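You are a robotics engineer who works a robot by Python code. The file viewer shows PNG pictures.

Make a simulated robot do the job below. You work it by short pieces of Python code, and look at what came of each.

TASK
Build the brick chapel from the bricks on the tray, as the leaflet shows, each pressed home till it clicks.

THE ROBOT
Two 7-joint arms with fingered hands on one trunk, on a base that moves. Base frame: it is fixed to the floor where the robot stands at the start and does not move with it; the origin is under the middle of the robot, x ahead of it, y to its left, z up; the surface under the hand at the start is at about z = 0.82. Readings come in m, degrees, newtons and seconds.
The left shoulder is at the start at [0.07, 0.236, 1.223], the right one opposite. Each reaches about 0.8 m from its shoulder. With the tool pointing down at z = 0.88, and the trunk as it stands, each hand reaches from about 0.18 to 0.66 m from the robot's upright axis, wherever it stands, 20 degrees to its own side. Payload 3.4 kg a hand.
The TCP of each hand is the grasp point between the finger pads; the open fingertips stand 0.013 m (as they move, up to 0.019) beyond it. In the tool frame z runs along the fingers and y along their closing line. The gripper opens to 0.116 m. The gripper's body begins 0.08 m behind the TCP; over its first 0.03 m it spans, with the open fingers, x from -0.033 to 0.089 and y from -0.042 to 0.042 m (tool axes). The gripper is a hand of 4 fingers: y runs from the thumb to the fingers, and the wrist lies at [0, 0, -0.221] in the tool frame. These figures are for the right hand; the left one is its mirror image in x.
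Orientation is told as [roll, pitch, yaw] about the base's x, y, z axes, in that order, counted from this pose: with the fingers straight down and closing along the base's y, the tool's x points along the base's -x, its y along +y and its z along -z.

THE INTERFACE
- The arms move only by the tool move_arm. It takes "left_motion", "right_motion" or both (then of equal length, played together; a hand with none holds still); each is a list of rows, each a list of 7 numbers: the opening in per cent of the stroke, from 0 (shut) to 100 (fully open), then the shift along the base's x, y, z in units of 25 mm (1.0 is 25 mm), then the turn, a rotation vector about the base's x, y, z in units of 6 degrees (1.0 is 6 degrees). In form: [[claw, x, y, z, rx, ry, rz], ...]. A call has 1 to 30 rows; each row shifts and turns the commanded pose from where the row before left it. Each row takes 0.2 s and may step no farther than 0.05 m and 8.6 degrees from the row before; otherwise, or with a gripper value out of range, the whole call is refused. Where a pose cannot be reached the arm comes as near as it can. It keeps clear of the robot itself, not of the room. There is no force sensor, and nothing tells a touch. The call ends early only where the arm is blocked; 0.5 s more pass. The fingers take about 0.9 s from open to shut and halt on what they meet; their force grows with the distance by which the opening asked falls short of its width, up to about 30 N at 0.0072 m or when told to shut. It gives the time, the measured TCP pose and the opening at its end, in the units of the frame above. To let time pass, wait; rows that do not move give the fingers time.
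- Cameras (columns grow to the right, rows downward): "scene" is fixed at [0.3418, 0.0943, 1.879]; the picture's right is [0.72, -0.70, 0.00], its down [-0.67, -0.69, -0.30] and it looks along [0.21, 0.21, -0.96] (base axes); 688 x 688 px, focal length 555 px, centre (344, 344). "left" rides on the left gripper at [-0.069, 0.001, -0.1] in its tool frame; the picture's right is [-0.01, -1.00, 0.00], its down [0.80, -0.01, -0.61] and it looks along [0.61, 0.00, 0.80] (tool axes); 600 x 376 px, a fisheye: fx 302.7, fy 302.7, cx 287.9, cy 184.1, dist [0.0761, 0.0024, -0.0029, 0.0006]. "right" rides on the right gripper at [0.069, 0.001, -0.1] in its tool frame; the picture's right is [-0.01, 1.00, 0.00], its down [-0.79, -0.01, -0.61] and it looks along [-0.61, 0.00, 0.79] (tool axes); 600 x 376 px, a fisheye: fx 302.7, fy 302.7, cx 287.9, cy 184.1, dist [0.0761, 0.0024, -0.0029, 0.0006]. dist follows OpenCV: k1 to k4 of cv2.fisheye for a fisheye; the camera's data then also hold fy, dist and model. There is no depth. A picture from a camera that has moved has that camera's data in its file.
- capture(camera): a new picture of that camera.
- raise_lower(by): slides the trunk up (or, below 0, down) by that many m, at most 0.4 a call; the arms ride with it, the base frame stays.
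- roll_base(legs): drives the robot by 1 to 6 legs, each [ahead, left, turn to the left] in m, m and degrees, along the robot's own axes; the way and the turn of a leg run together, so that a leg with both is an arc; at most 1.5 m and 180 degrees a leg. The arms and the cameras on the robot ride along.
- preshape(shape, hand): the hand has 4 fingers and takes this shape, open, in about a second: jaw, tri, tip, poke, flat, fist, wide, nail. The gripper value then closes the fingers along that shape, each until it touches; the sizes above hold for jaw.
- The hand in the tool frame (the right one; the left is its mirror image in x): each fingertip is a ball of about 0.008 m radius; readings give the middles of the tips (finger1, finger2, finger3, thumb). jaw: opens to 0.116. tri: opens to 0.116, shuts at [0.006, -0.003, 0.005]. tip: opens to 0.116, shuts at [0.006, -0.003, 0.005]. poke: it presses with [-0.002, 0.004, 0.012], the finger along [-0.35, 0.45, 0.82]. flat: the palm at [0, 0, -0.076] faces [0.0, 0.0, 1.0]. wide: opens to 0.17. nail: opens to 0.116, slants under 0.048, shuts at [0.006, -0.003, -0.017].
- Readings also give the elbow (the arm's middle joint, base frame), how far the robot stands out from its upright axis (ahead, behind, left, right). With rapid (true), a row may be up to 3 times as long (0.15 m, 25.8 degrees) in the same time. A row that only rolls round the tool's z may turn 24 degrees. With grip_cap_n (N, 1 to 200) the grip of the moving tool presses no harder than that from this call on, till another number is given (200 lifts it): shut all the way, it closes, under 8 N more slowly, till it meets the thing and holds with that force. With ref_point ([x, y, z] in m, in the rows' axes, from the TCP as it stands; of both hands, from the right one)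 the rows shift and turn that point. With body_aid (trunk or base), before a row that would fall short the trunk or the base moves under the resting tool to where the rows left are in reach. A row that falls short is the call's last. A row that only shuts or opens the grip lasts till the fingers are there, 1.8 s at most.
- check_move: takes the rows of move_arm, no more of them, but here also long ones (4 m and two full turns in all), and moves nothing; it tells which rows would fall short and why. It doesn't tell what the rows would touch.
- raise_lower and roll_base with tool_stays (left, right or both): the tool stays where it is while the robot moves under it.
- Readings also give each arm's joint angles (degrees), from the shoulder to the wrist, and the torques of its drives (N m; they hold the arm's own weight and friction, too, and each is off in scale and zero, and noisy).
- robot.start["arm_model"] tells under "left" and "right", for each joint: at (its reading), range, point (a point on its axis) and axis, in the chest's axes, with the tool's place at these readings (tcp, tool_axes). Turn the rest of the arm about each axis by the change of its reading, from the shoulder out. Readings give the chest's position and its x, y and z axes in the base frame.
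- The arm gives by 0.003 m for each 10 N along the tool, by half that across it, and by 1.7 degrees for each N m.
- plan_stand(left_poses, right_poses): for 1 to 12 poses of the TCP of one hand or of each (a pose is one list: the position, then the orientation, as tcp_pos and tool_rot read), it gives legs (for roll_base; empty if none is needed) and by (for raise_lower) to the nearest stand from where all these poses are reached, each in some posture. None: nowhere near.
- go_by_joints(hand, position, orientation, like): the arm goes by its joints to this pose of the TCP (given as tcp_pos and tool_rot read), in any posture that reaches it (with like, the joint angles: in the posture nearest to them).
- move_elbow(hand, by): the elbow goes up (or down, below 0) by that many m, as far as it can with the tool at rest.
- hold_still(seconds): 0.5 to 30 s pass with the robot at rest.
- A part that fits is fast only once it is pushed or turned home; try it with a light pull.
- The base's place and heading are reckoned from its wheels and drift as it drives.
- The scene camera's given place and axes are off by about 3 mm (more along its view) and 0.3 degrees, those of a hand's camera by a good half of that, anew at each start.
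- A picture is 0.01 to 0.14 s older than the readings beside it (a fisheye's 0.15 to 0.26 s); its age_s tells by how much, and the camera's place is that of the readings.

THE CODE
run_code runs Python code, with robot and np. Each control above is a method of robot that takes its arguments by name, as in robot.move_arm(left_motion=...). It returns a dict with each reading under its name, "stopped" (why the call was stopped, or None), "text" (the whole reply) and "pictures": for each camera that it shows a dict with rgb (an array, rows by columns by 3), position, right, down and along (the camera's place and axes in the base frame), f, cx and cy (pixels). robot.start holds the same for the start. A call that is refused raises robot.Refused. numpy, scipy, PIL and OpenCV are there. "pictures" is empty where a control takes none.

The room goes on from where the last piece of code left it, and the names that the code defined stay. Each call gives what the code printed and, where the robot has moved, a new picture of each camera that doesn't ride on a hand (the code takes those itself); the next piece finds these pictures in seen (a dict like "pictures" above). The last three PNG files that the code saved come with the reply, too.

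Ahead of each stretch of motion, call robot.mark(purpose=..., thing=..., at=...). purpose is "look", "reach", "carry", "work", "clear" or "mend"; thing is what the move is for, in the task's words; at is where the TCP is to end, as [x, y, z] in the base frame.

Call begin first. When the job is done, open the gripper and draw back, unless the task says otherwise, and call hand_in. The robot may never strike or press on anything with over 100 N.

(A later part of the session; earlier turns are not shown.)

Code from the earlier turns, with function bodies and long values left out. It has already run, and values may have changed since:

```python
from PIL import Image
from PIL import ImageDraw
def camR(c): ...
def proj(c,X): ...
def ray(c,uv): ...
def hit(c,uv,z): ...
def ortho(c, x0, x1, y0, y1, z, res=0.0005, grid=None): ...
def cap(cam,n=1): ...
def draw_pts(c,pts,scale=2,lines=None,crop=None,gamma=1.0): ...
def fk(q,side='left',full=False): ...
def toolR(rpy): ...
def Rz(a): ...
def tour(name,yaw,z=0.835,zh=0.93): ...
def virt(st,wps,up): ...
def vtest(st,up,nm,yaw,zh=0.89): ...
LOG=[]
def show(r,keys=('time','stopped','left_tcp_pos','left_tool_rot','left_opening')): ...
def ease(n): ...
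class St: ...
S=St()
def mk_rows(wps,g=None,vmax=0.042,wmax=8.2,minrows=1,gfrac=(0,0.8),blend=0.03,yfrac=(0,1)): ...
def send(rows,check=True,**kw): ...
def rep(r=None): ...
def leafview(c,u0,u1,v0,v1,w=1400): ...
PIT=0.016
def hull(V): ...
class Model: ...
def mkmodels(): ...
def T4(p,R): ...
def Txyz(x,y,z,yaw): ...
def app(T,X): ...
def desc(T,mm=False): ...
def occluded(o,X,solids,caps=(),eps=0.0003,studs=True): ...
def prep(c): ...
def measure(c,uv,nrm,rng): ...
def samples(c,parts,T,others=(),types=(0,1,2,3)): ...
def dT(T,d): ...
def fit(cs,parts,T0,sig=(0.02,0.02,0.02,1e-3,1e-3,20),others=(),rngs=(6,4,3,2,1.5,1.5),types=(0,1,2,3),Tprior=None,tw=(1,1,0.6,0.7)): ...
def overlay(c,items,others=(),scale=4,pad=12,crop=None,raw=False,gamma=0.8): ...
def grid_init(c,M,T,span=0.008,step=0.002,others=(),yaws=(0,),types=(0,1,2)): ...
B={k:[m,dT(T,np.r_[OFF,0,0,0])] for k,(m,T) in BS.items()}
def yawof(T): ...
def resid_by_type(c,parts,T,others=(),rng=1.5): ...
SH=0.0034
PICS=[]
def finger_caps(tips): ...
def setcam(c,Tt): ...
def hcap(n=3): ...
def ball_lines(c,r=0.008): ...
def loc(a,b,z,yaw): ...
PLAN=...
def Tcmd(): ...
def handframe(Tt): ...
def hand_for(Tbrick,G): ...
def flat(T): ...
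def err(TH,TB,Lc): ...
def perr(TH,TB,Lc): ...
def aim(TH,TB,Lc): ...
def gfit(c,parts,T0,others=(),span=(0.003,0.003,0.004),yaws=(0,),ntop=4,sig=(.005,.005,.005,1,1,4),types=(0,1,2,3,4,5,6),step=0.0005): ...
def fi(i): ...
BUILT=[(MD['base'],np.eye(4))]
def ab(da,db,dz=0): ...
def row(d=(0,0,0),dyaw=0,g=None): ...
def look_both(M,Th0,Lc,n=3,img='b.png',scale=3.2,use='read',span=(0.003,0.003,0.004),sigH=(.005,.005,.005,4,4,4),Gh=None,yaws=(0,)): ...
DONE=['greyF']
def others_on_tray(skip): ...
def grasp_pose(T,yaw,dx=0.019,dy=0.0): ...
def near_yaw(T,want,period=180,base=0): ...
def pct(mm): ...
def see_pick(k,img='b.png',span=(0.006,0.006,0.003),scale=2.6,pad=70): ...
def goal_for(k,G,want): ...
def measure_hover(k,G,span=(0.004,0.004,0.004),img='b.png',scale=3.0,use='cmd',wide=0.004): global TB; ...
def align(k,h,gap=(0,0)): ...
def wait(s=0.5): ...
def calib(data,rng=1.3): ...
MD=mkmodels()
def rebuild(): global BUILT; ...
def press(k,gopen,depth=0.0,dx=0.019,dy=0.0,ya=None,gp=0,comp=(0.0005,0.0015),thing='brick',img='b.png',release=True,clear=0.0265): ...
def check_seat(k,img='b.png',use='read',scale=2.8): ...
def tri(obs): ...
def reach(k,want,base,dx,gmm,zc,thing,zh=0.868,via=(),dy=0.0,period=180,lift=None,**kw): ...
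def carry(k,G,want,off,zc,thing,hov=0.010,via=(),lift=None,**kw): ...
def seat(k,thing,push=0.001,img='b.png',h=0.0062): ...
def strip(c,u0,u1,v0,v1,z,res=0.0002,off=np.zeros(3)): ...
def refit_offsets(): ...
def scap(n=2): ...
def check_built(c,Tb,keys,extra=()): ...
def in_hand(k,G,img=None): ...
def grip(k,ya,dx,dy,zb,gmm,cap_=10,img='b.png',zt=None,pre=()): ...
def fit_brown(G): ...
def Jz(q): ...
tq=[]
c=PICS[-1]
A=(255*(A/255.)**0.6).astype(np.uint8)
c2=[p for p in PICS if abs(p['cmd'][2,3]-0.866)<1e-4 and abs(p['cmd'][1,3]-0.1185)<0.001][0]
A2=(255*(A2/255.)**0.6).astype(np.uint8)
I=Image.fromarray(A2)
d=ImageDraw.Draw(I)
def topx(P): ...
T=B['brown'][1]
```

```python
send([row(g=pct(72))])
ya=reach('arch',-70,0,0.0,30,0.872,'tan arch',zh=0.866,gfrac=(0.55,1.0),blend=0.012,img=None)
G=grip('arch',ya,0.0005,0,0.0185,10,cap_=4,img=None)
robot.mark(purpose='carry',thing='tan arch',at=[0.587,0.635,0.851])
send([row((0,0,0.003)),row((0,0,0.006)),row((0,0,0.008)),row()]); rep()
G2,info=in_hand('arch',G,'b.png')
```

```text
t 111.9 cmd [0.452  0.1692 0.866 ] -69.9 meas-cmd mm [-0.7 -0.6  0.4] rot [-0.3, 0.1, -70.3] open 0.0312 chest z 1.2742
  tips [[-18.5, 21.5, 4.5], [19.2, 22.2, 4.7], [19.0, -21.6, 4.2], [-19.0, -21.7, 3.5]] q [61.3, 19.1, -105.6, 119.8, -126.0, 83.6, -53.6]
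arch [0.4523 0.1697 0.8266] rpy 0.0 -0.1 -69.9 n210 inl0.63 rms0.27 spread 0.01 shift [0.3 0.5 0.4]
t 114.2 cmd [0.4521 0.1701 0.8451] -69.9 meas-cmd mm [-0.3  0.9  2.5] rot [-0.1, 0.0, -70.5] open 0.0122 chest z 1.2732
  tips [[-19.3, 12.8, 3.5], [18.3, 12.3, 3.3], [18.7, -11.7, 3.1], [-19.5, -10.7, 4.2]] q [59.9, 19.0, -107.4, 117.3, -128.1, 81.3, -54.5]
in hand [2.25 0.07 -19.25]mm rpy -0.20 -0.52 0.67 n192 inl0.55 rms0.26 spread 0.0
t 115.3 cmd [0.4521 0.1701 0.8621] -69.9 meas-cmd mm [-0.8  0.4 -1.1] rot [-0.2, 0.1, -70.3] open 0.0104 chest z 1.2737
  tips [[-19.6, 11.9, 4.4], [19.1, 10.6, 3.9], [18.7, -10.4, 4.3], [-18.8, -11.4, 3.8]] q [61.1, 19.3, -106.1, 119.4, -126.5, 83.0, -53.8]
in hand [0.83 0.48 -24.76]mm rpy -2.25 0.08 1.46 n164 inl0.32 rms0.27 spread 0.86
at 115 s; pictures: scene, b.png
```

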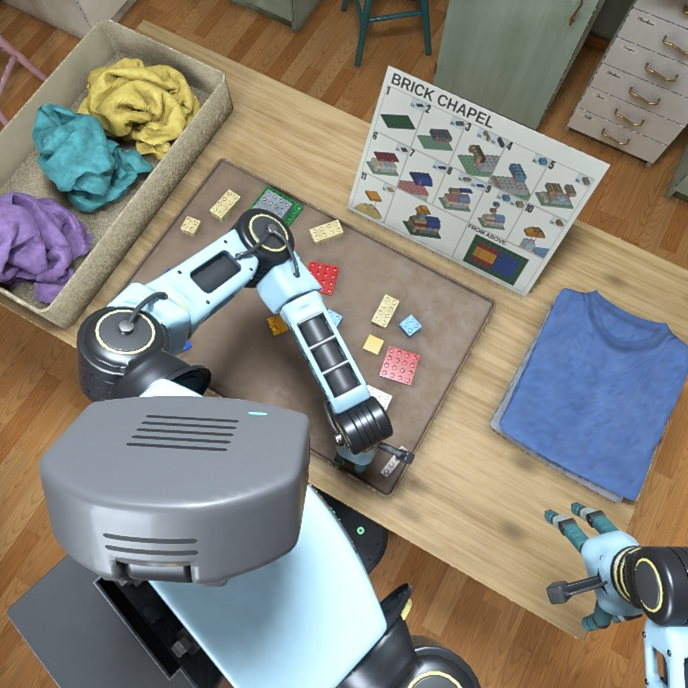

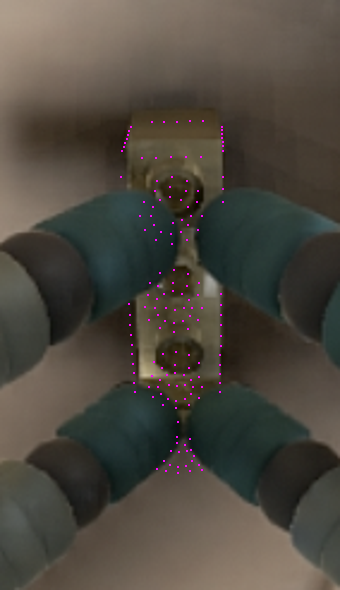

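```python
robot.mark(purpose='mend',thing='tan arch, grip anew',at=[0.452,0.170,0.842])
S.r=robot.preshape(shape='jaw',hand='left'); S.g=100.0; rep()
c,T=see_pick('arch',img=None,span=(0.004,0.004,0.003)); ya=near_yaw(T,-70,180,0)
send([row(g=pct(30))])
G=grip('arch',ya,0.0,0,0.0155,0,cap_=6,img=None)
cg=PICS[-1]
send([row((0,0,0.008)),row((0,0,0.008)),row()]); rep()
c=hcap(); T1,i1=gfit(c,MD['arch'],dT(handframe(c['Tt'])@G,np.r_[0,0,-0.008,0,0,0]),sig=(.01,.01,.02,8,8,8),yaws=(-2,0,2),span=(0.006,0.006,0.010),step=0.0006)
print('arch',desc(T1),fi(i1),'| in hand',desc(np.linalg.inv(handframe(c['Tt']))@T1,True))
ims=[draw_pts(x,None,3,crop=(190,40,390,280),gamma=0.55) for x in (cg,c)]
I=Image.new('RGB',(1200,720)); [I.paste(a,(600*i,0)) for i,a in enumerate(ims)]; I.save('a.png')
```

```text
t 116.2 cmd [0.4521 0.1701 0.8621] -69.9 meas-cmd mm [-0.9  0.3 -1. ] rot [-0.2, 0.1, -70.4] open 0.1145 chest z 1.2738
  tips [[-18.4, 63.4, 6.1], [19.0, 62.2, 6.0], [18.5, -60.2, 7.3], [-18.9, -62.4, 6.2]] q [61.1, 19.2, -106.1, 119.4, -126.5, 83.0, -53.8]
arch [0.4537 0.1695 0.8274] rpy 0.0 -0.1 -68.3 n211 inl0.61 rms0.29 spread 0.0 shift [ 1.4 -0.1  0.8]
t 120.7 cmd [0.4537 0.1695 0.8429] -68.3 meas-cmd mm [-1.4 -0.5  2.4] rot [-0.1, 0.1, -68.7] open 0.0001 chest z 1.2726
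  tips [[-18.5, 16.9, 4.9], [19.1, 12.8, 5.8], [19.4, -10.8, 5.4], [-18.5, -8.9, 6.4]] q [59.6, 18.8, -107.3, 116.8, -128.3, 81.2, -53.1]
in hand [-0.20 1.83 -18.60]mm rpy 0.36 -0.56 2.77 n209 inl0.51 rms0.31 spread 0.13
t 121.6 cmd [0.4537 0.1695 0.8589] -68.3 meas-cmd mm [-2.1 -1.1 -1.1] rot [-0.1, 0.1, -68.7] open 0.0012 chest z 1.2726
  tips [[-19.7, 13.4, 5.1], [18.9, 11.2, 4.2], [18.9, -9.3, 5.2], [-18.6, -5.6, 5.3]] q [60.6, 19.2, -106.2, 118.7, -127.1, 82.6, -52.5]
arch [0.4552 0.1713 0.8405] rpy -0.5 -0.3 -63.6 n200 inl0.54 rms0.28 spread 0.01 | in hand [-1.10 2.06 -18.39]mm rpy -0.49 -0.28 4.67
at 122 s; pictures: scene, a.png
```

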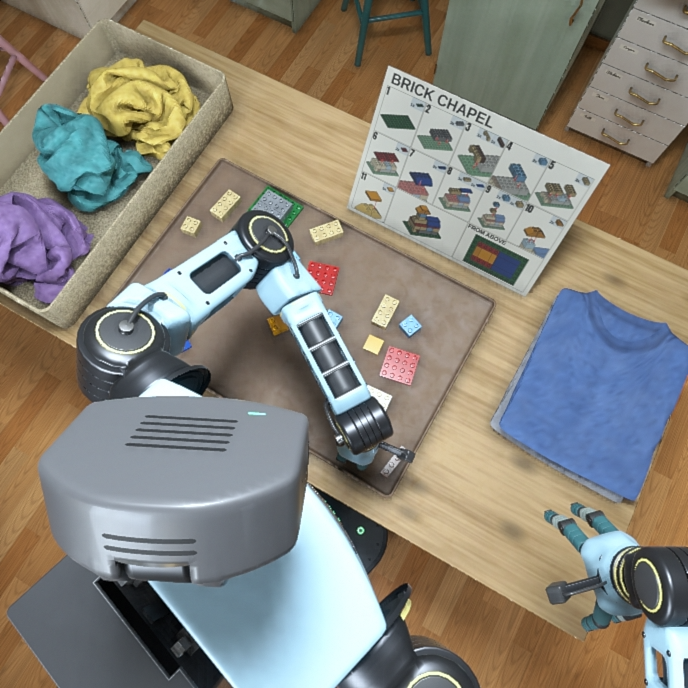

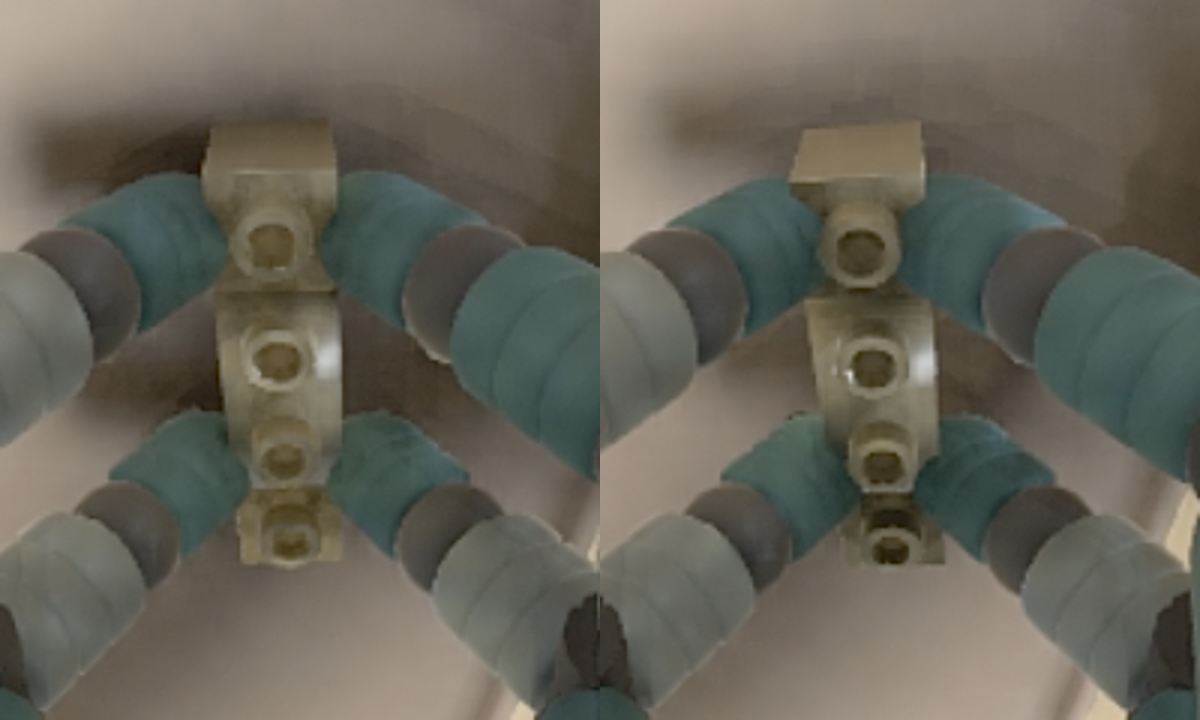

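```python
G=np.linalg.inv(handframe(c['Tt']))@T1
TB=Txyz(0.6392,0.6475,0.8262,12.4)
G=carry('arch',G,-80,(-3,0),0.885,'tan arch',wide=0.005,via=[(0.45,0.36,0.885,None),(0.545,0.52,0.885,None)],hov=0.011,yfrac=(0.1,0.8),scale=2.6)
```

```text
t 126.1 cmd [0.5797 0.6335 0.862 ] -82.3 meas-cmd mm [-0.8  1.3 -0.7] rot [0.0, 0.2, -82.2] open 0.0012 chest z 1.2738
  tips [[-19.7, 13.4, 5.1], [18.9, 11.2, 4.2], [18.9, -9.3, 5.2], [-18.6, -5.6, 5.3]] q [73.2, 86.0, -106.9, 98.6, -97.1, 56.9, -157.2]
held [-0.85 2.06 -18.44]mm rpy -0.70 -0.34 4.75 n199 inl0.60 rms0.29 spread 0.15
base [0.6400 0.6431 0.8269] rpy 0.0 -0.3 11.8 n1081 inl0.59 rms0.24 spread 0.0
ERR a,b,z mm [-2.79  3.54 10.55] yaw 0.71 tilt about a,b [-0.4  1. ]
at 126 s; pictures: scene, b.png
```

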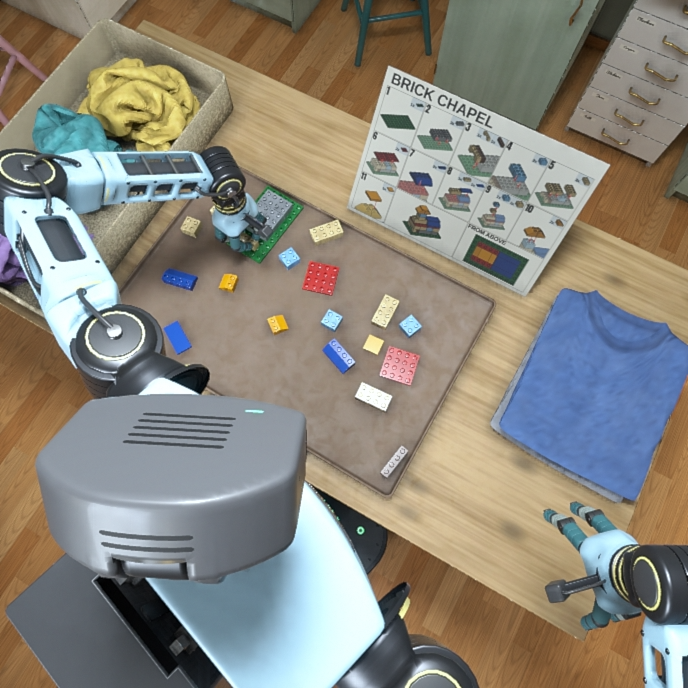

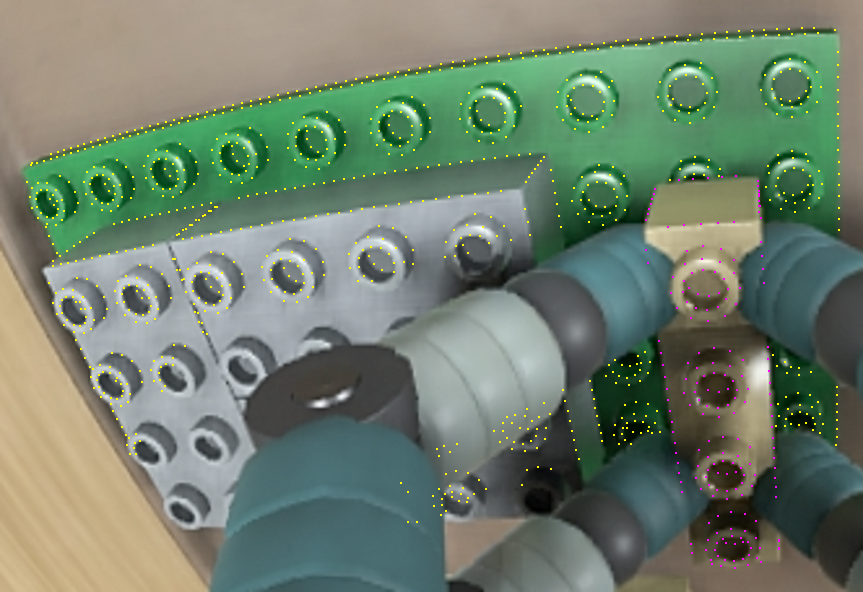

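```python
ok=seat('arch','tan arch',push=0.0015)
```

```text
t 127.8 cmd [0.5832 0.6306 0.8529] -83.0 meas-cmd mm [-1.5 -2.7  1.9] rot [-0.1, 0.1, -83.1] open 0.0017 chest z 1.2718
  tips [[-19.7, 13.4, 5.1], [18.9, 11.2, 4.2], [19.4, -9.7, 4.7], [-19.0, -6.8, 5.5]] q [72.4, 84.2, -107.1, 97.6, -97.4, 56.1, -157.0]
held [-3.23 1.69 -21.54]mm rpy -0.84 -0.78 4.51 n182 inl0.57 rms0.24 spread 0.01
base [0.6397 0.6458 0.8263] rpy -0.0 -0.3 11.5 n914 inl0.59 rms0.26 spread 0.0
ERR a,b,z mm [-0.46 -0.6   0.88] yaw 0.07 tilt about a,b [-0.7  1.2]
aligned
at 128 s; pictures: scene, b.png
```

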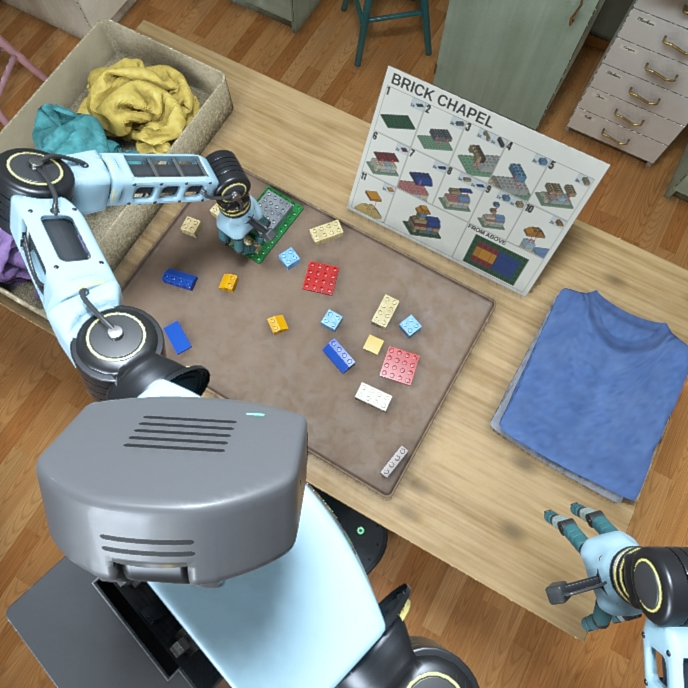

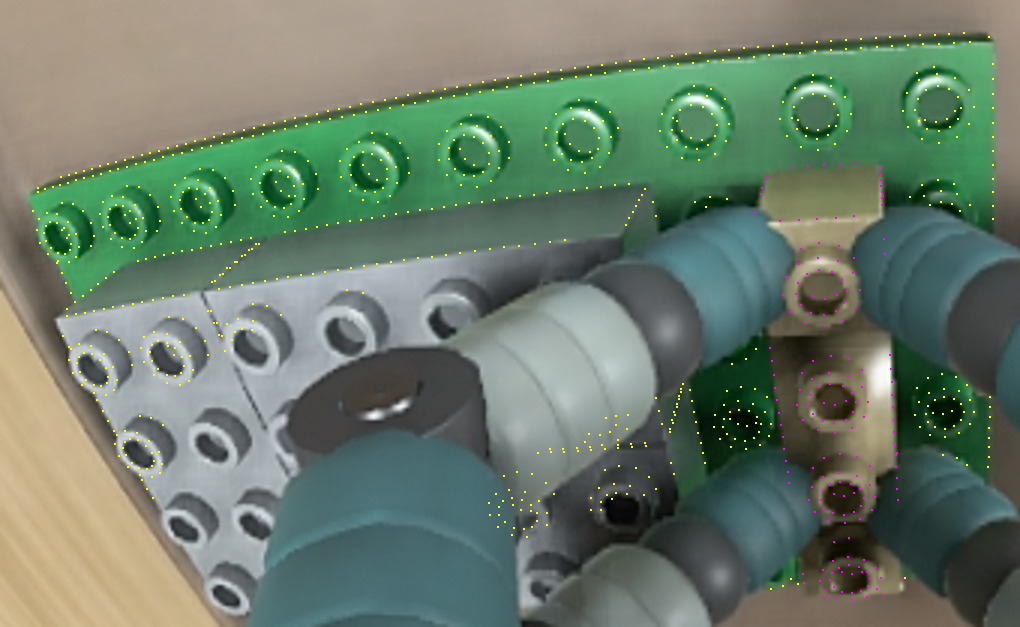

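```python
def press(k,gopen,depth=0.0,dx=0.019,dy=0.0,ya=None,gp=0,comp=(0.0005,0.001),thing='brick',img='b.png',release=True,clear=0.0265,relrows=None):
    M=MD[B[k][0]]; home=flat(TB)@PLAN[k]; top=home[2,3]+M.h; ya=S.yaw if ya is None else ya
    p=grasp_pose(home,ya,dx,dy)
    robot.mark(purpose='work',thing='press '+thing+' home',at=[round(p[0],4),round(p[1],4),round(top+0.004,4)])
    rows=[row(g=pct(gopen))] if release else []
    if rows: S.g=pct(gopen)
    rows+=mk_rows([(p[0],p[1],top+clear,ya)],minrows=2)+[row(),row(g=gp)]
    send(rows)
    rows=mk_rows([(p[0]+comp[0],p[1]+comp[1],top+0.004-depth,ya)],minrows=4)+[row()]
    send(rows); rep()
    return check_seat(k,img)
ya=near_yaw(flat(TB)@PLAN['arch'],-80,180,0); print(ya)
Tb=press('arch',15,depth=-0.001,dx=0.0,ya=ya,thing='tan arch')
```

```text
-78.53793934845136
t 132.1 cmd [0.5853 0.6357 0.8569] -78.5 meas-cmd mm [-2.2 -1.6  7.5] rot [0.2, 0.0, -78.6] open 0.0 chest z 1.2726
  tips [[-18.5, 5.9, 5.8], [18.9, 7.0, 4.8], [19.0, -4.4, 4.5], [-18.7, -4.6, 3.7]] q [72.3, 84.9, -105.5, 97.0, -96.4, 57.3, -154.3]
brick n94 inl0.78 rms0.23 spread 0.01 base [0.6386 0.6432 0.8261] rpy 0.0 -0.1 11.3 n1151 inl0.58 rms0.26 spread 0.04
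ERR a,b,z mm [ 0.09 -0.03  0.68] yaw -0.34 tilt about a,b [ 0.2 -0. ]
at 132 s; pictures: scene, b.png
```

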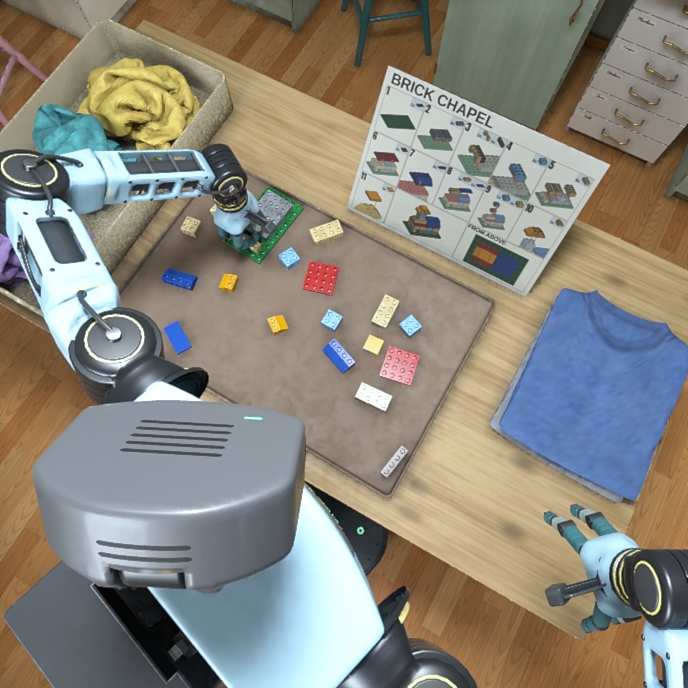

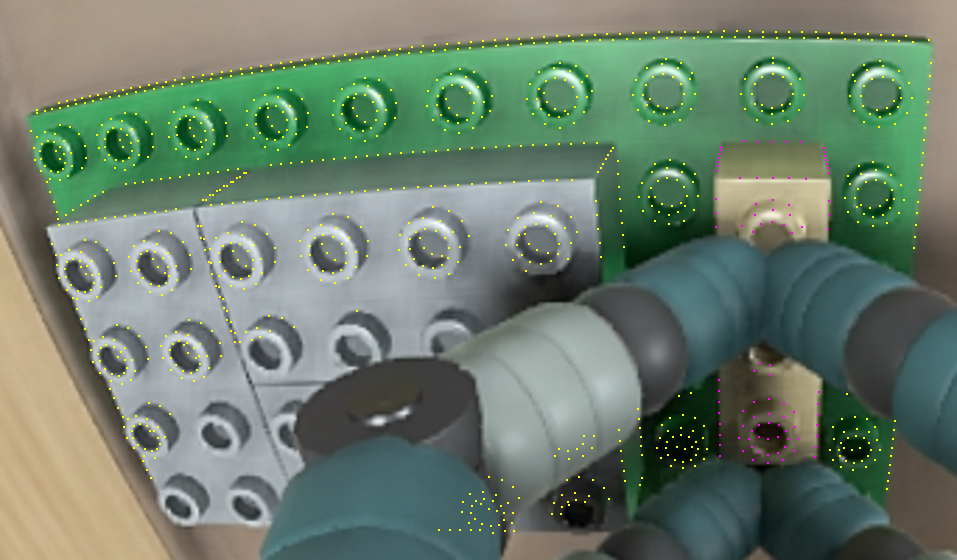

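```python
DONE.append('arch'); rebuild(); TB=Txyz(0.6386,0.6445,0.8262,11.4)
ya=reach('brown',-84,90,0.0192,72,0.893,'brown 1x4 brick',zh=0.866,via=[(0.55,0.38,0.895,None)],img=None)
G=grip('brown',ya,0.0192,0,0.0150,48,cap_=10,img=None)
cg=PICS[-1]
def lift_check(k,G,dz=(0.008,0.008),img=None):
    send([row((0,0,d)) for d in dz]+[row()]); rep()
    c=hcap(); M=MD[B[k][0]]; T1,i1=gfit(c,M,dT(handframe(c['Tt'])@G,np.r_[0,0,-sum(dz)/2,0,0,0]),sig=(.01,.01,.02,8,8,8),yaws=(-3,0,3),span=(0.006,0.006,sum(dz)/2+0.003),step=0.0006)
    Gn=np.linalg.inv(handframe(c['Tt']))@T1; held=Gn[2,3]>G[2,3]-0.005
    print(k,desc(T1),fi(i1),'| in hand',desc(Gn,True),'HELD' if held else 'LOST')
    if img: overlay(c,[(M,T1)],scale=2.4,pad=50).save(img)
    return Gn,held
robot.mark(purpose='carry',thing='brown 1x4 brick',at=[0.58,0.634,0.851])
G,held=lift_check('brown',G,img='b.png')
```

```text
t 137.4 cmd [0.477  0.1218 0.866 ] -84.5 meas-cmd mm [-0.2 -0.6 -1.5] rot [0.0, 0.2, -84.6] open 0.0713 chest z 1.274
  tips [[-19.0, 44.3, 6.1], [19.7, 43.8, 5.9], [18.8, -44.0, 5.2], [-17.5, -44.1, 4.5]] q [66.5, 8.5, -107.0, 108.0, -119.0, 79.3, -68.8]
brown [0.4788 0.1036 0.8278] rpy -0.1 -0.1 6.0 n237 inl0.63 rms0.23 spread 0.0 shift [0.  0.9 1.6]
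t 139.5 cmd [0.4768 0.1226 0.8428] -84.0 meas-cmd mm [-1.7  0.6  0.6] rot [0.0, 0.2, -84.2] open 0.0457 chest z 1.274
  tips [[-18.7, 35.2, 5.4], [19.6, 18.3, 2.3], [19.4, -18.7, 1.9], [-17.8, -34.7, 3.8]] q [64.6, 8.2, -109.1, 105.6, -121.1, 77.0, -68.8]
in hand [21.10 0.49 -16.50]mm rpy 0.04 -0.28 89.80 n236 inl0.55 rms0.27 spread 0.02
t 140.7 cmd [0.4768 0.1226 0.8588] -84.0 meas-cmd mm [-1.7 -0.8 -0.9] rot [-0.1, 0.3, -84.2] open 0.0478 chest z 1.274
  tips [[-18.7, 35.2, 5.4], [17.7, 27.5, 3.9], [19.4, -27.6, 5.5], [-18.5, -34.5, 5.5]] q [66.0, 8.4, -107.7, 107.4, -119.5, 78.7, -68.4]
brown [0.4801 0.1018 0.8416] rpy -0.2 -0.3 6.0 n236 inl0.58 rms0.27 spread 0.0 | in hand [21.12 1.07 -17.15]mm rpy -0.24 -0.34 89.96 HELD
at 141 s; pictures: scene, b.png
```

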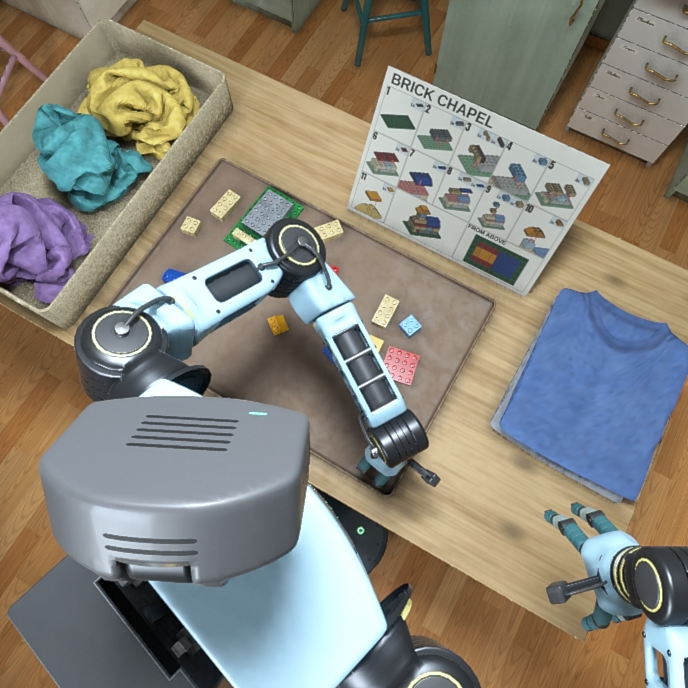

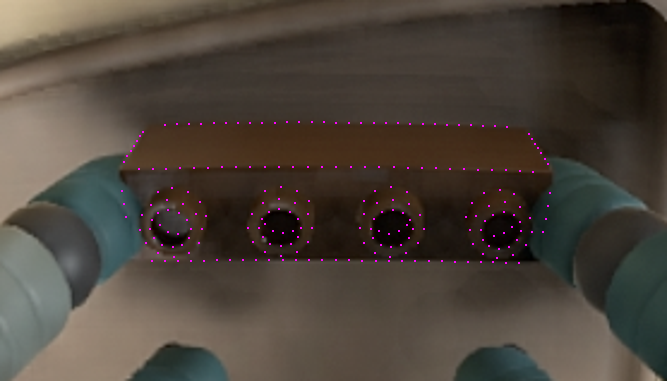

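```python
TB=Txyz(0.6410,0.6450,0.8262,11.4)
G=carry('brown',G,11,(0,0),0.892,'brown 1x4 brick',wide=0.005,via=[(0.52,0.38,0.892,None)],hov=0.028,blend=0.015)
```

```text
t 145.8 cmd [0.5813 0.6319 0.8777] 11.4 meas-cmd mm [-1.3  1.2 -1.6] rot [-0.2, 0.1, 11.2] open 0.0484 chest z 1.2731
  tips [[-19.0, 35.7, 4.3], [17.7, 27.5, 3.9], [18.7, -28.1, 3.8], [-18.5, -34.5, 5.5]] q [66.2, 87.4, -97.0, 100.4, -97.2, 60.0, -63.7]
held [21.38 1.46 -16.74]mm rpy -0.06 -0.39 89.79 n237 inl0.63 rms0.29 spread 0.02
base [0.6424 0.6451 0.8271] rpy 0.3 -0.3 11.3 n733 inl0.53 rms0.32 spread 0.0
ERR a,b,z mm [-0.98  0.72 27.71] yaw -0.10 tilt about a,b [0.1 0.3]
at 146 s; pictures: scene, b.png
```

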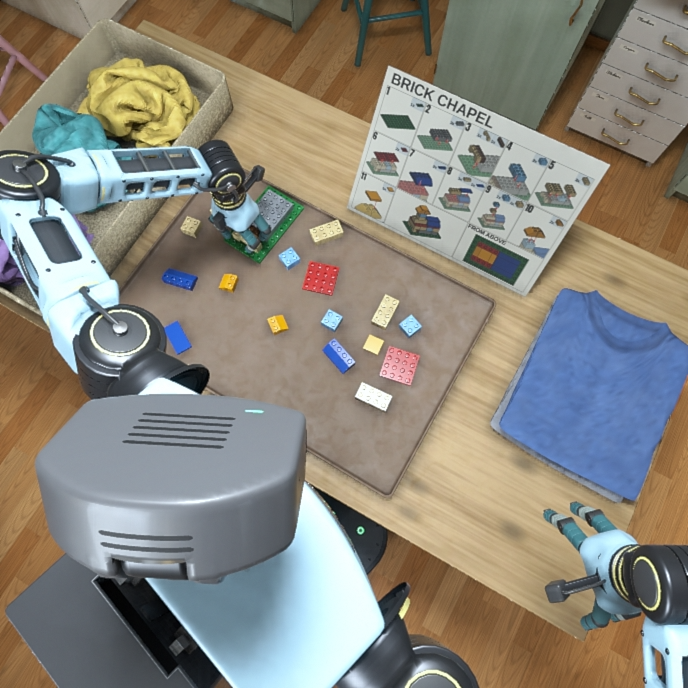

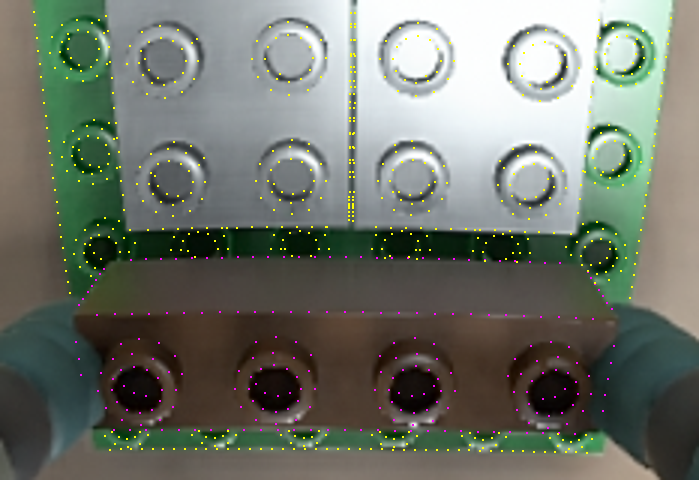

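```python
rows,p=align('brown',0.0212); send(rows+[row(),row()]); rep()
G=measure_hover('brown',G,wide=0.002,img=None)
db,dy,tl=err(S.Th,TB,PLAN['brown'])
```

```text
t 147.1 cmd [0.5825 0.6315 0.8712] 11.5 meas-cmd mm [-1.8  0.3 -0.2] rot [-0.2, 0.1, 11.2] open 0.0487 chest z 1.2731
  tips [[-19.0, 35.7, 4.3], [17.7, 27.5, 3.9], [18.5, -29.5, 3.9], [-18.3, -32.6, 4.2]] q [65.5, 86.6, -97.3, 99.6, -97.4, 59.0, -63.5]
held [21.36 1.53 -17.29]mm rpy -0.22 0.01 89.99 n233 inl0.58 rms0.29 spread 0.1
base [0.6430 0.6469 0.8272] rpy 0.3 -0.4 11.4 n758 inl0.60 rms0.32 spread 0.0
ERR a,b,z mm [-0.78 -1.47 20.62] yaw 0.14 tilt about a,b [-0.3  0.2]
at 147 s; pictures: scene
```

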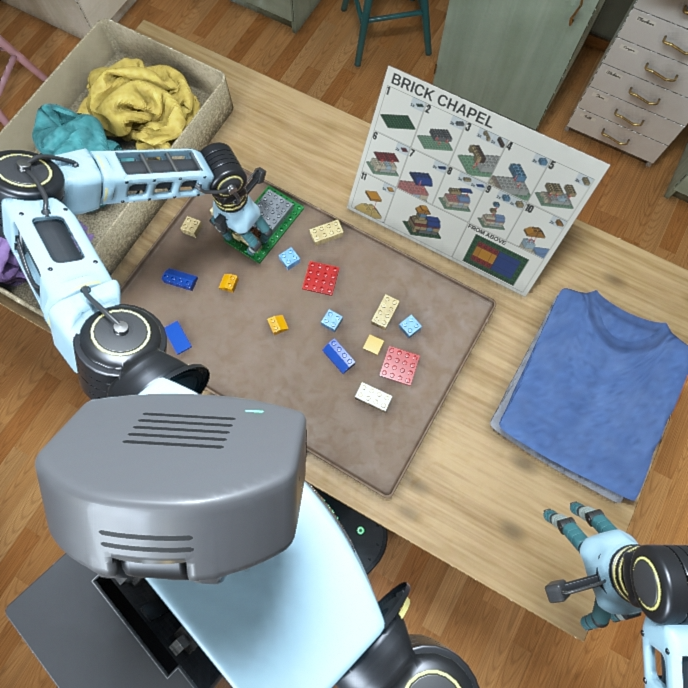

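```python
for it in range(2):
    rows,p=align('brown',0.0204); send(rows[:2]+[row(),row()]); rep()
    G=measure_hover('brown',G,wide=0.002,img=None)
    db,dy,tl=err(S.Th,TB,PLAN['brown'])
    if abs(db[0])<0.00045: break
if abs(db[0])<0.00045:
    p,ya=aim(S.Th,TB,PLAN['brown'])
    robot.mark(purpose='work',thing='slide brown brick into its slot',at=p.round(4).tolist())
    send([row((0,0,-0.002)),row((0,0,-0.003)),row()]); rep()
    G=measure_hover('brown',G,wide=0.003)
```

```text
t 148.5 cmd [0.5831 0.6332 0.871 ] 11.4 meas-cmd mm [-0.8 -0.3 -1.1] rot [-0.2, 0.1, 11.2] open 0.0484 chest z 1.2731
  tips [[-19.0, 35.7, 4.3], [19.1, 28.3, 5.4], [18.7, -28.4, 5.4], [-18.2, -34.8, 5.3]] q [65.5, 86.4, -97.2, 99.1, -97.2, 59.0, -63.9]
held [21.84 1.15 -17.06]mm rpy -1.40 -0.57 89.95 n236 inl0.53 rms0.31 spread 0.01
base [0.6427 0.6468 0.8273] rpy 0.4 -0.3 11.3 n773 inl0.58 rms0.31 spread 0.0
ERR a,b,z mm [ 0.92 -0.29 20.51] yaw 0.09 tilt about a,b [ 0.2 -1.1]
t 149.9 cmd [0.5822 0.6335 0.8709] 11.3 meas-cmd mm [-0.   0.7 -1. ] rot [-0.1, 0.1, 11.3] open 0.0472 chest z 1.2731
  tips [[-19.0, 35.7, 4.3], [19.0, 26.1, 4.3], [19.5, -27.2, 3.4], [-17.6, -32.5, 4.7]] q [65.4, 86.6, -97.3, 99.2, -97.2, 58.9, -64.0]
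held [21.39 1.48 -17.00]mm rpy 0.08 -0.30 89.86 n235 inl0.59 rms0.28 spread 1.68
base [0.6426 0.6465 0.8272] rpy 0.4 -0.3 11.2 n778 inl0.53 rms0.32 spread 0.0
ERR a,b,z mm [-0.23  0.72 20.47] yaw -0.06 tilt about a,b [-0.1  0.3]
t 151.1 cmd [0.5822 0.6335 0.8659] 11.3 meas-cmd mm [-0.   0.7 -0.8] rot [-0.1, 0.2, 11.3] open 0.0475 chest z 1.2731
  tips [[-19.0, 35.7, 4.3], [19.0, 26.1, 4.3], [19.5, -27.2, 3.4], [-17.6, -32.5, 4.7]] q [64.9, 85.8, -97.5, 98.3, -97.2, 58.2, -64.0]
held [21.59 1.38 -16.97]mm rpy -0.44 -0.03 89.90 n235 inl0.51 rms0.30 spread 0.01
base [0.6416 0.6468 0.8276] rpy 0.3 -0.2 11.2 n799 inl0.52 rms0.33 spread 0.0
ERR a,b,z mm [ 0.84  0.08 15.11] yaw -0.00 tilt about a,b [-0.3 -0.3]
at 151 s; pictures: scene, b.png
```

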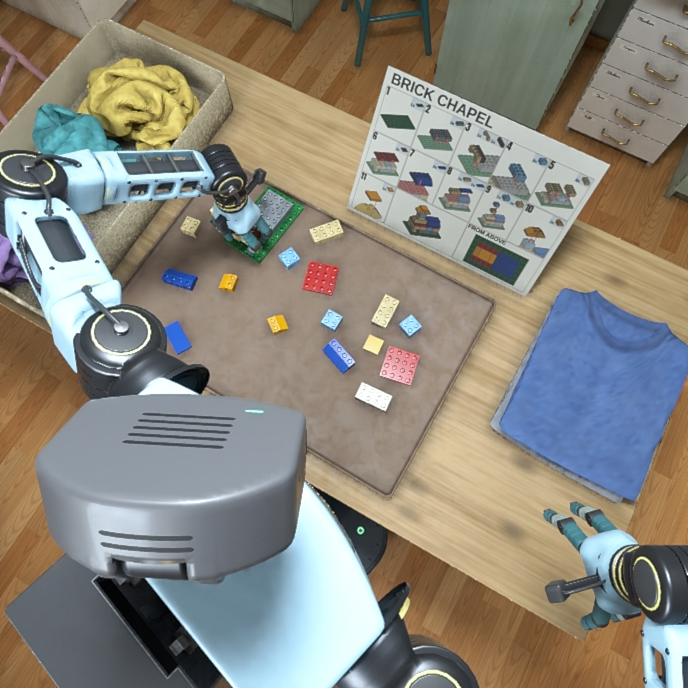

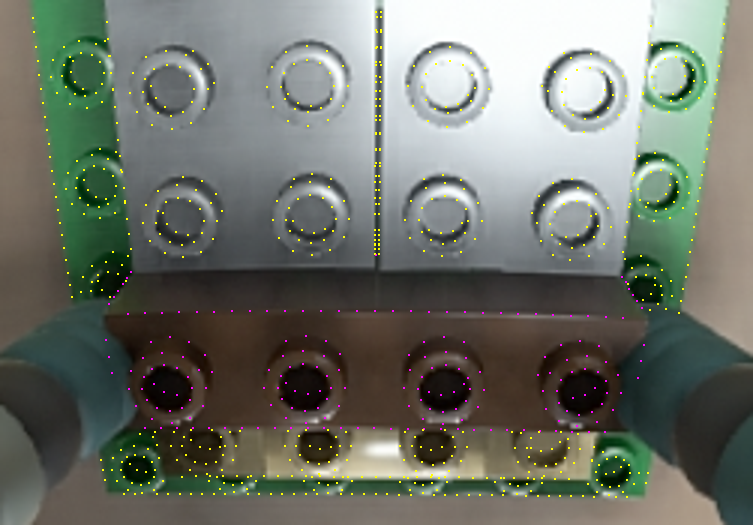

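```python
d=ab(-0.3,0,-12.6)
send([row(d*w) for w in (0.25,0.3,0.27,0.18)]+[row()]); rep()
G=measure_hover('brown',G,wide=0.003,use='z',img=None)
db,dy,tl=err(S.Th,TB,PLAN['brown'])
if np.hypot(db[0],db[1])<0.0013 and db[2]<0.005:
    Tb=press('brown',72,depth=-0.001,dx=0.0195,thing='brown brick')
```

```text
t 152.8 cmd [0.5819 0.6335 0.8533] 11.3 meas-cmd mm [-0.2 -0.3  0.4] rot [-0.1, 0.1, 11.3] open 0.0466 chest z 1.2737
  tips [[-19.0, 36.6, 4.9], [18.7, 25.1, 3.5], [19.1, -25.5, 3.7], [-17.6, -32.5, 4.7]] q [63.8, 84.6, -98.1, 97.0, -97.5, 56.3, -63.8]
held [21.11 1.76 -17.88]mm rpy 0.85 -0.05 90.12 n235 inl0.53 rms0.25 spread 0.25
base [0.6417 0.6473 0.8264] rpy 0.4 -0.3 11.1 n824 inl0.62 rms0.27 spread 0.0
ERR a,b,z mm [-0.12 -0.11  3.2 ] yaw 0.34 tilt about a,b [-0.3  1.1]
t 159.2 cmd [0.5838 0.6367 0.857 ] 11.3 meas-cmd mm [ 0.2 -1.5  8.6] rot [0.0, -0.8, 11.2] open 0.0 chest z 1.276
  tips [[-19.0, 5.3, 2.3], [19.4, 4.1, 4.1], [19.0, -4.0, 2.4], [-17.5, -1.4, 2.7]] q [63.7, 85.7, -96.6, 97.7, -97.4, 57.2, -64.4]
brick n109 inl0.56 rms0.29 spread 1.6 base [0.6419 0.6482 0.8261] rpy 0.3 0.2 11.2 n670 inl0.62 rms0.31 spread 0.0
ERR a,b,z mm [0.92 1.22 3.82] yaw -0.33 tilt about a,b [0.6 2.3]
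at 159 s; pictures: scene, b.png
```

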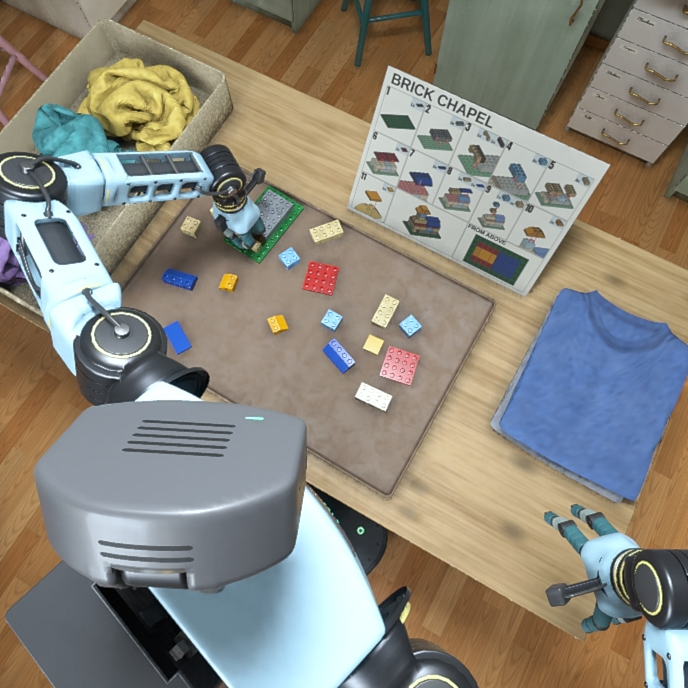

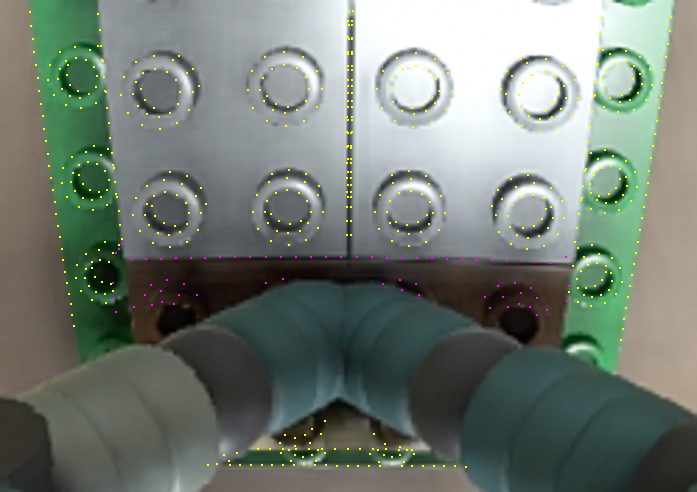

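```python
DONE.append('brown'); rebuild(); TB=Txyz(0.6418,0.6475,0.8262,11.2)
def box_dist(P,M,T,studs=True):
    q=app(np.linalg.inv(T),P); h=M.h+(SH if (M.studs and studs) else 0)
    d=np.maximum(np.abs(q-[0,0,h/2])-[M.nx*PIT/2,M.ny*PIT/2,h/2],0); return np.linalg.norm(d,axis=1)
def clearance(k,ya,dx,gopen,gidle,hball,dy=0.0):
    T=B[k][1]; p=grasp_pose(T,ya,dx,dy); P=[]
    for x in (0.019,-0.019):
        lo=gopen if abs(x-dx)<0.01 or abs(dx)<0.008 else gidle
        for y in np.linspace(gopen/2+8,lo/2+8,6)/1000:
            for sg in (1,-1): P.append(p+Rz(ya)@[x,sg*y,hball])
    P=np.array(P); out={}
    for j,(m,Tj) in B.items():
        if j==k or j in DONE or j=='base': continue
        out[j]=box_dist(P,MD[m],Tj).min()-0.008
    out['build']=min(box_dist(P,m,TB@t).min() for m,t in BUILT)-0.008
    uv=P@Rz(15.2); e=np.min(np.abs([uv[:,0]-0.4305,uv[:,0]-0.873,uv[:,1]+0.051,uv[:,1]-0.626]),0); out['rim']=np.hypot(e,hball-0.0062).min()-0.0103
    j=min(out,key=out.get); return j,round(out[j]*1000,1)
for k in ('lb1','lb2','lb3'):
    print(k,desc(B[k][1]),[(round(yawof(B[k][1])+a),clearance(k,yawof(B[k][1])+a,0.019,41,0,0.011)) for a in (0,90,180)])
robot.mark(purpose='reach',thing='light blue 2x2 brick',at=[0.603,0.546,0.842])
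send(mk_rows([(S.p[0],S.p[1],0.880,None),(S.p[0]+0.004,S.p[1]-0.012,0.892,S.yaw-3)],g=pct(41),gfrac=(0.45,1),minrows=4)+[row(g=pct(41))]); rep()
c=hcap(); Tb,i2=gfit(c,BUILT,TB,sig=(.005,.005,.005,.7,.7,3)); print(desc(Tb),fi(i2)); check_built(c,Tb,DONE); TB=Tb
overlay(c,[(BUILT,Tb)],scale=3.2,pad=10,gamma=0.6).save('b.png')
```

```text
lb1 [0.6228 0.5466 0.8258] rpy 0.0 0.0 -8.5 [(-8, ('build', np.float64(-0.4))), (82, ('red1', np.float64(-7.6))), (172, ('red1', np.float64(-3.8)))]
lb2 [0.5895 0.3866 0.8258] rpy 0.0 0.0 15.7 [(16, ('sl1', np.float64(-8.0))), (106, ('sl1', np.float64(-0.5))), (196, ('red1', np.float64(3.0)))]
lb3 [0.6918 0.2683 0.8258] rpy 0.0 0.0 -5.8 [(-6, ('tanC', np.float64(-8.0))), (84, ('red2', np.float64(-2.4))), (174, ('tanC', np.float64(7.4)))]
t 160.5 cmd [0.5878 0.6247 0.892 ] 8.3 meas-cmd mm [-1.   1.4 -2.4] rot [-0.1, 0.2, 8.2] open 0.0404 chest z 1.2739
  tips [[-18.4, 28.6, 5.6], [18.9, 28.0, 5.4], [19.8, -27.7, 4.9], [-18.2, -28.1, 4.5]] q [65.6, 87.5, -93.9, 101.9, -97.3, 62.6, -65.5]
[0.6430 0.6462 0.8280] rpy 0.2 -0.3 11.1 n1003 inl0.58 rms0.29 spread 0.0
greyF n169 inl0.70 rms0.22 spread 0.01 ERR a,b,z mm [-0.08  0.11 -0.12] yaw -0.12 tilt about a,b [0.3 0.2]
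greyN n157 inl0.57 rms0.28 spread 2.89 ERR a,b,z mm [-0.2   0.08 -0.59] yaw 0.19 tilt about a,b [0.3 0.2]
arch n147 inl0.63 rms0.28 spread 0.01 ERR a,b,z mm [0.05 0.14 0.86] yaw -0.37 tilt about a,b [0.3 0.9]
brown n174 inl0.54 rms0.35 spread 0.48 ERR a,b,z mm [0.28 0.18 0.26] yaw -0.71 tilt about a,b [0.3 0.2]
at 160 s; pictures: scene, b.png
```

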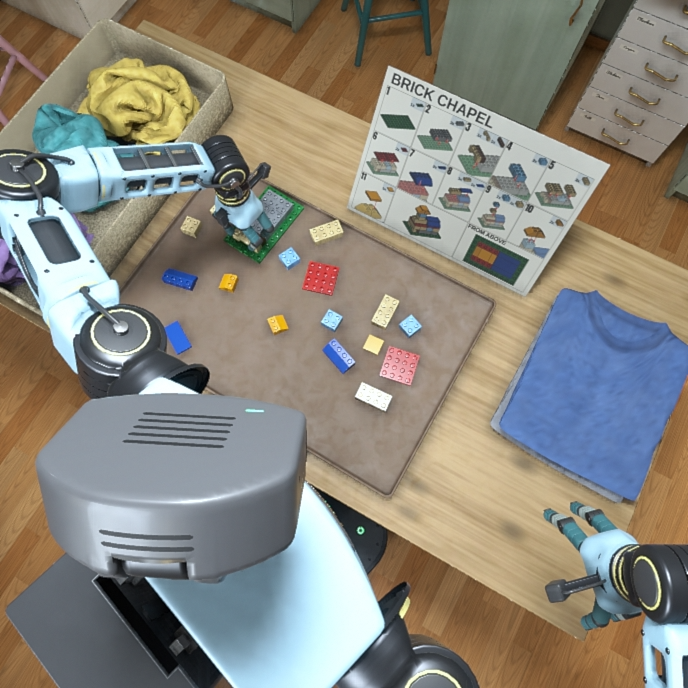

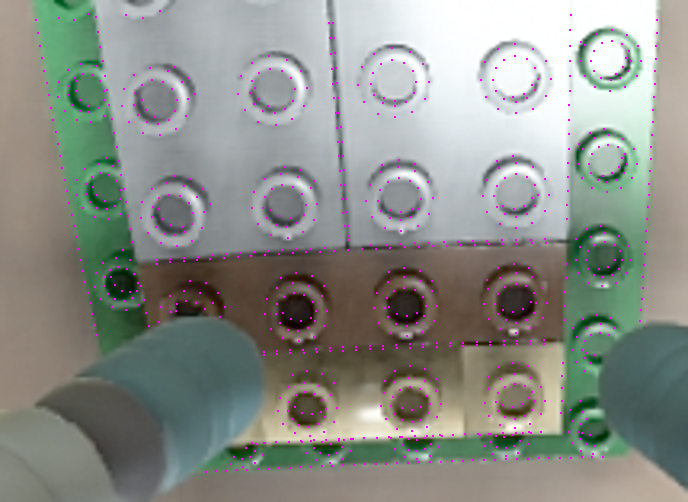

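```python
c=PICS[-1]; cs=[p for p in PICS if abs(p['cmd'][2,3]-0.8569)<2e-4 and abs(p['cmd'][0,3]-0.5853)<3e-4][0]
a=draw_pts(c,None,7,crop=(170,55,350,160),gamma=0.7); b=draw_pts(cs,None,7,crop=(170,20,350,110),gamma=0.7)
I=Image.new('RGB',(a.width,a.height+b.height)); I.paste(a,(0,0)); I.paste(b,(0,a.height)); I.save('a.png')
for k in ('arch','brown'):
    oth=[(m,TB@t) for (m,t),kk in zip(BUILT,['base']+DONE) if kk!=k]
    for types in ((0,1,2),(3,4,5,6)):
        Tg,i=gfit(c,MD[B[k][0]],TB@PLAN[k],others=oth,sig=(.002,.002,.004,.1,.1,2),span=(0.001,0.001,0.002),types=types); print(k,types,fi(i),end=' '); perr(Tg,TB,PLAN[k])
```

```text
arch (0, 1, 2) n51 inl1.26 rms0.28 spread 0.11 ERR a,b,z mm [1.23 0.28 2.53] yaw -0.40 tilt about a,b [-0.  0.]
arch (3, 4, 5, 6) n96 inl0.37 rms0.23 spread 0.0 ERR a,b,z mm [0.03 0.01 0.26] yaw 0.14 tilt about a,b [0. 0.]
brown (0, 1, 2) n60 inl1.12 rms0.33 spread 0.04 ERR a,b,z mm [0.72 0.21 0.7 ] yaw -0.13 tilt about a,b [-0.  0.]
brown (3, 4, 5, 6) n113 inl0.36 rms0.25 spread 0.0 ERR a,b,z mm [-0.03  0.04 -0.1 ] yaw 0.06 tilt about a,b [ 0. -0.]
at 160 s; pictures: a.png
```

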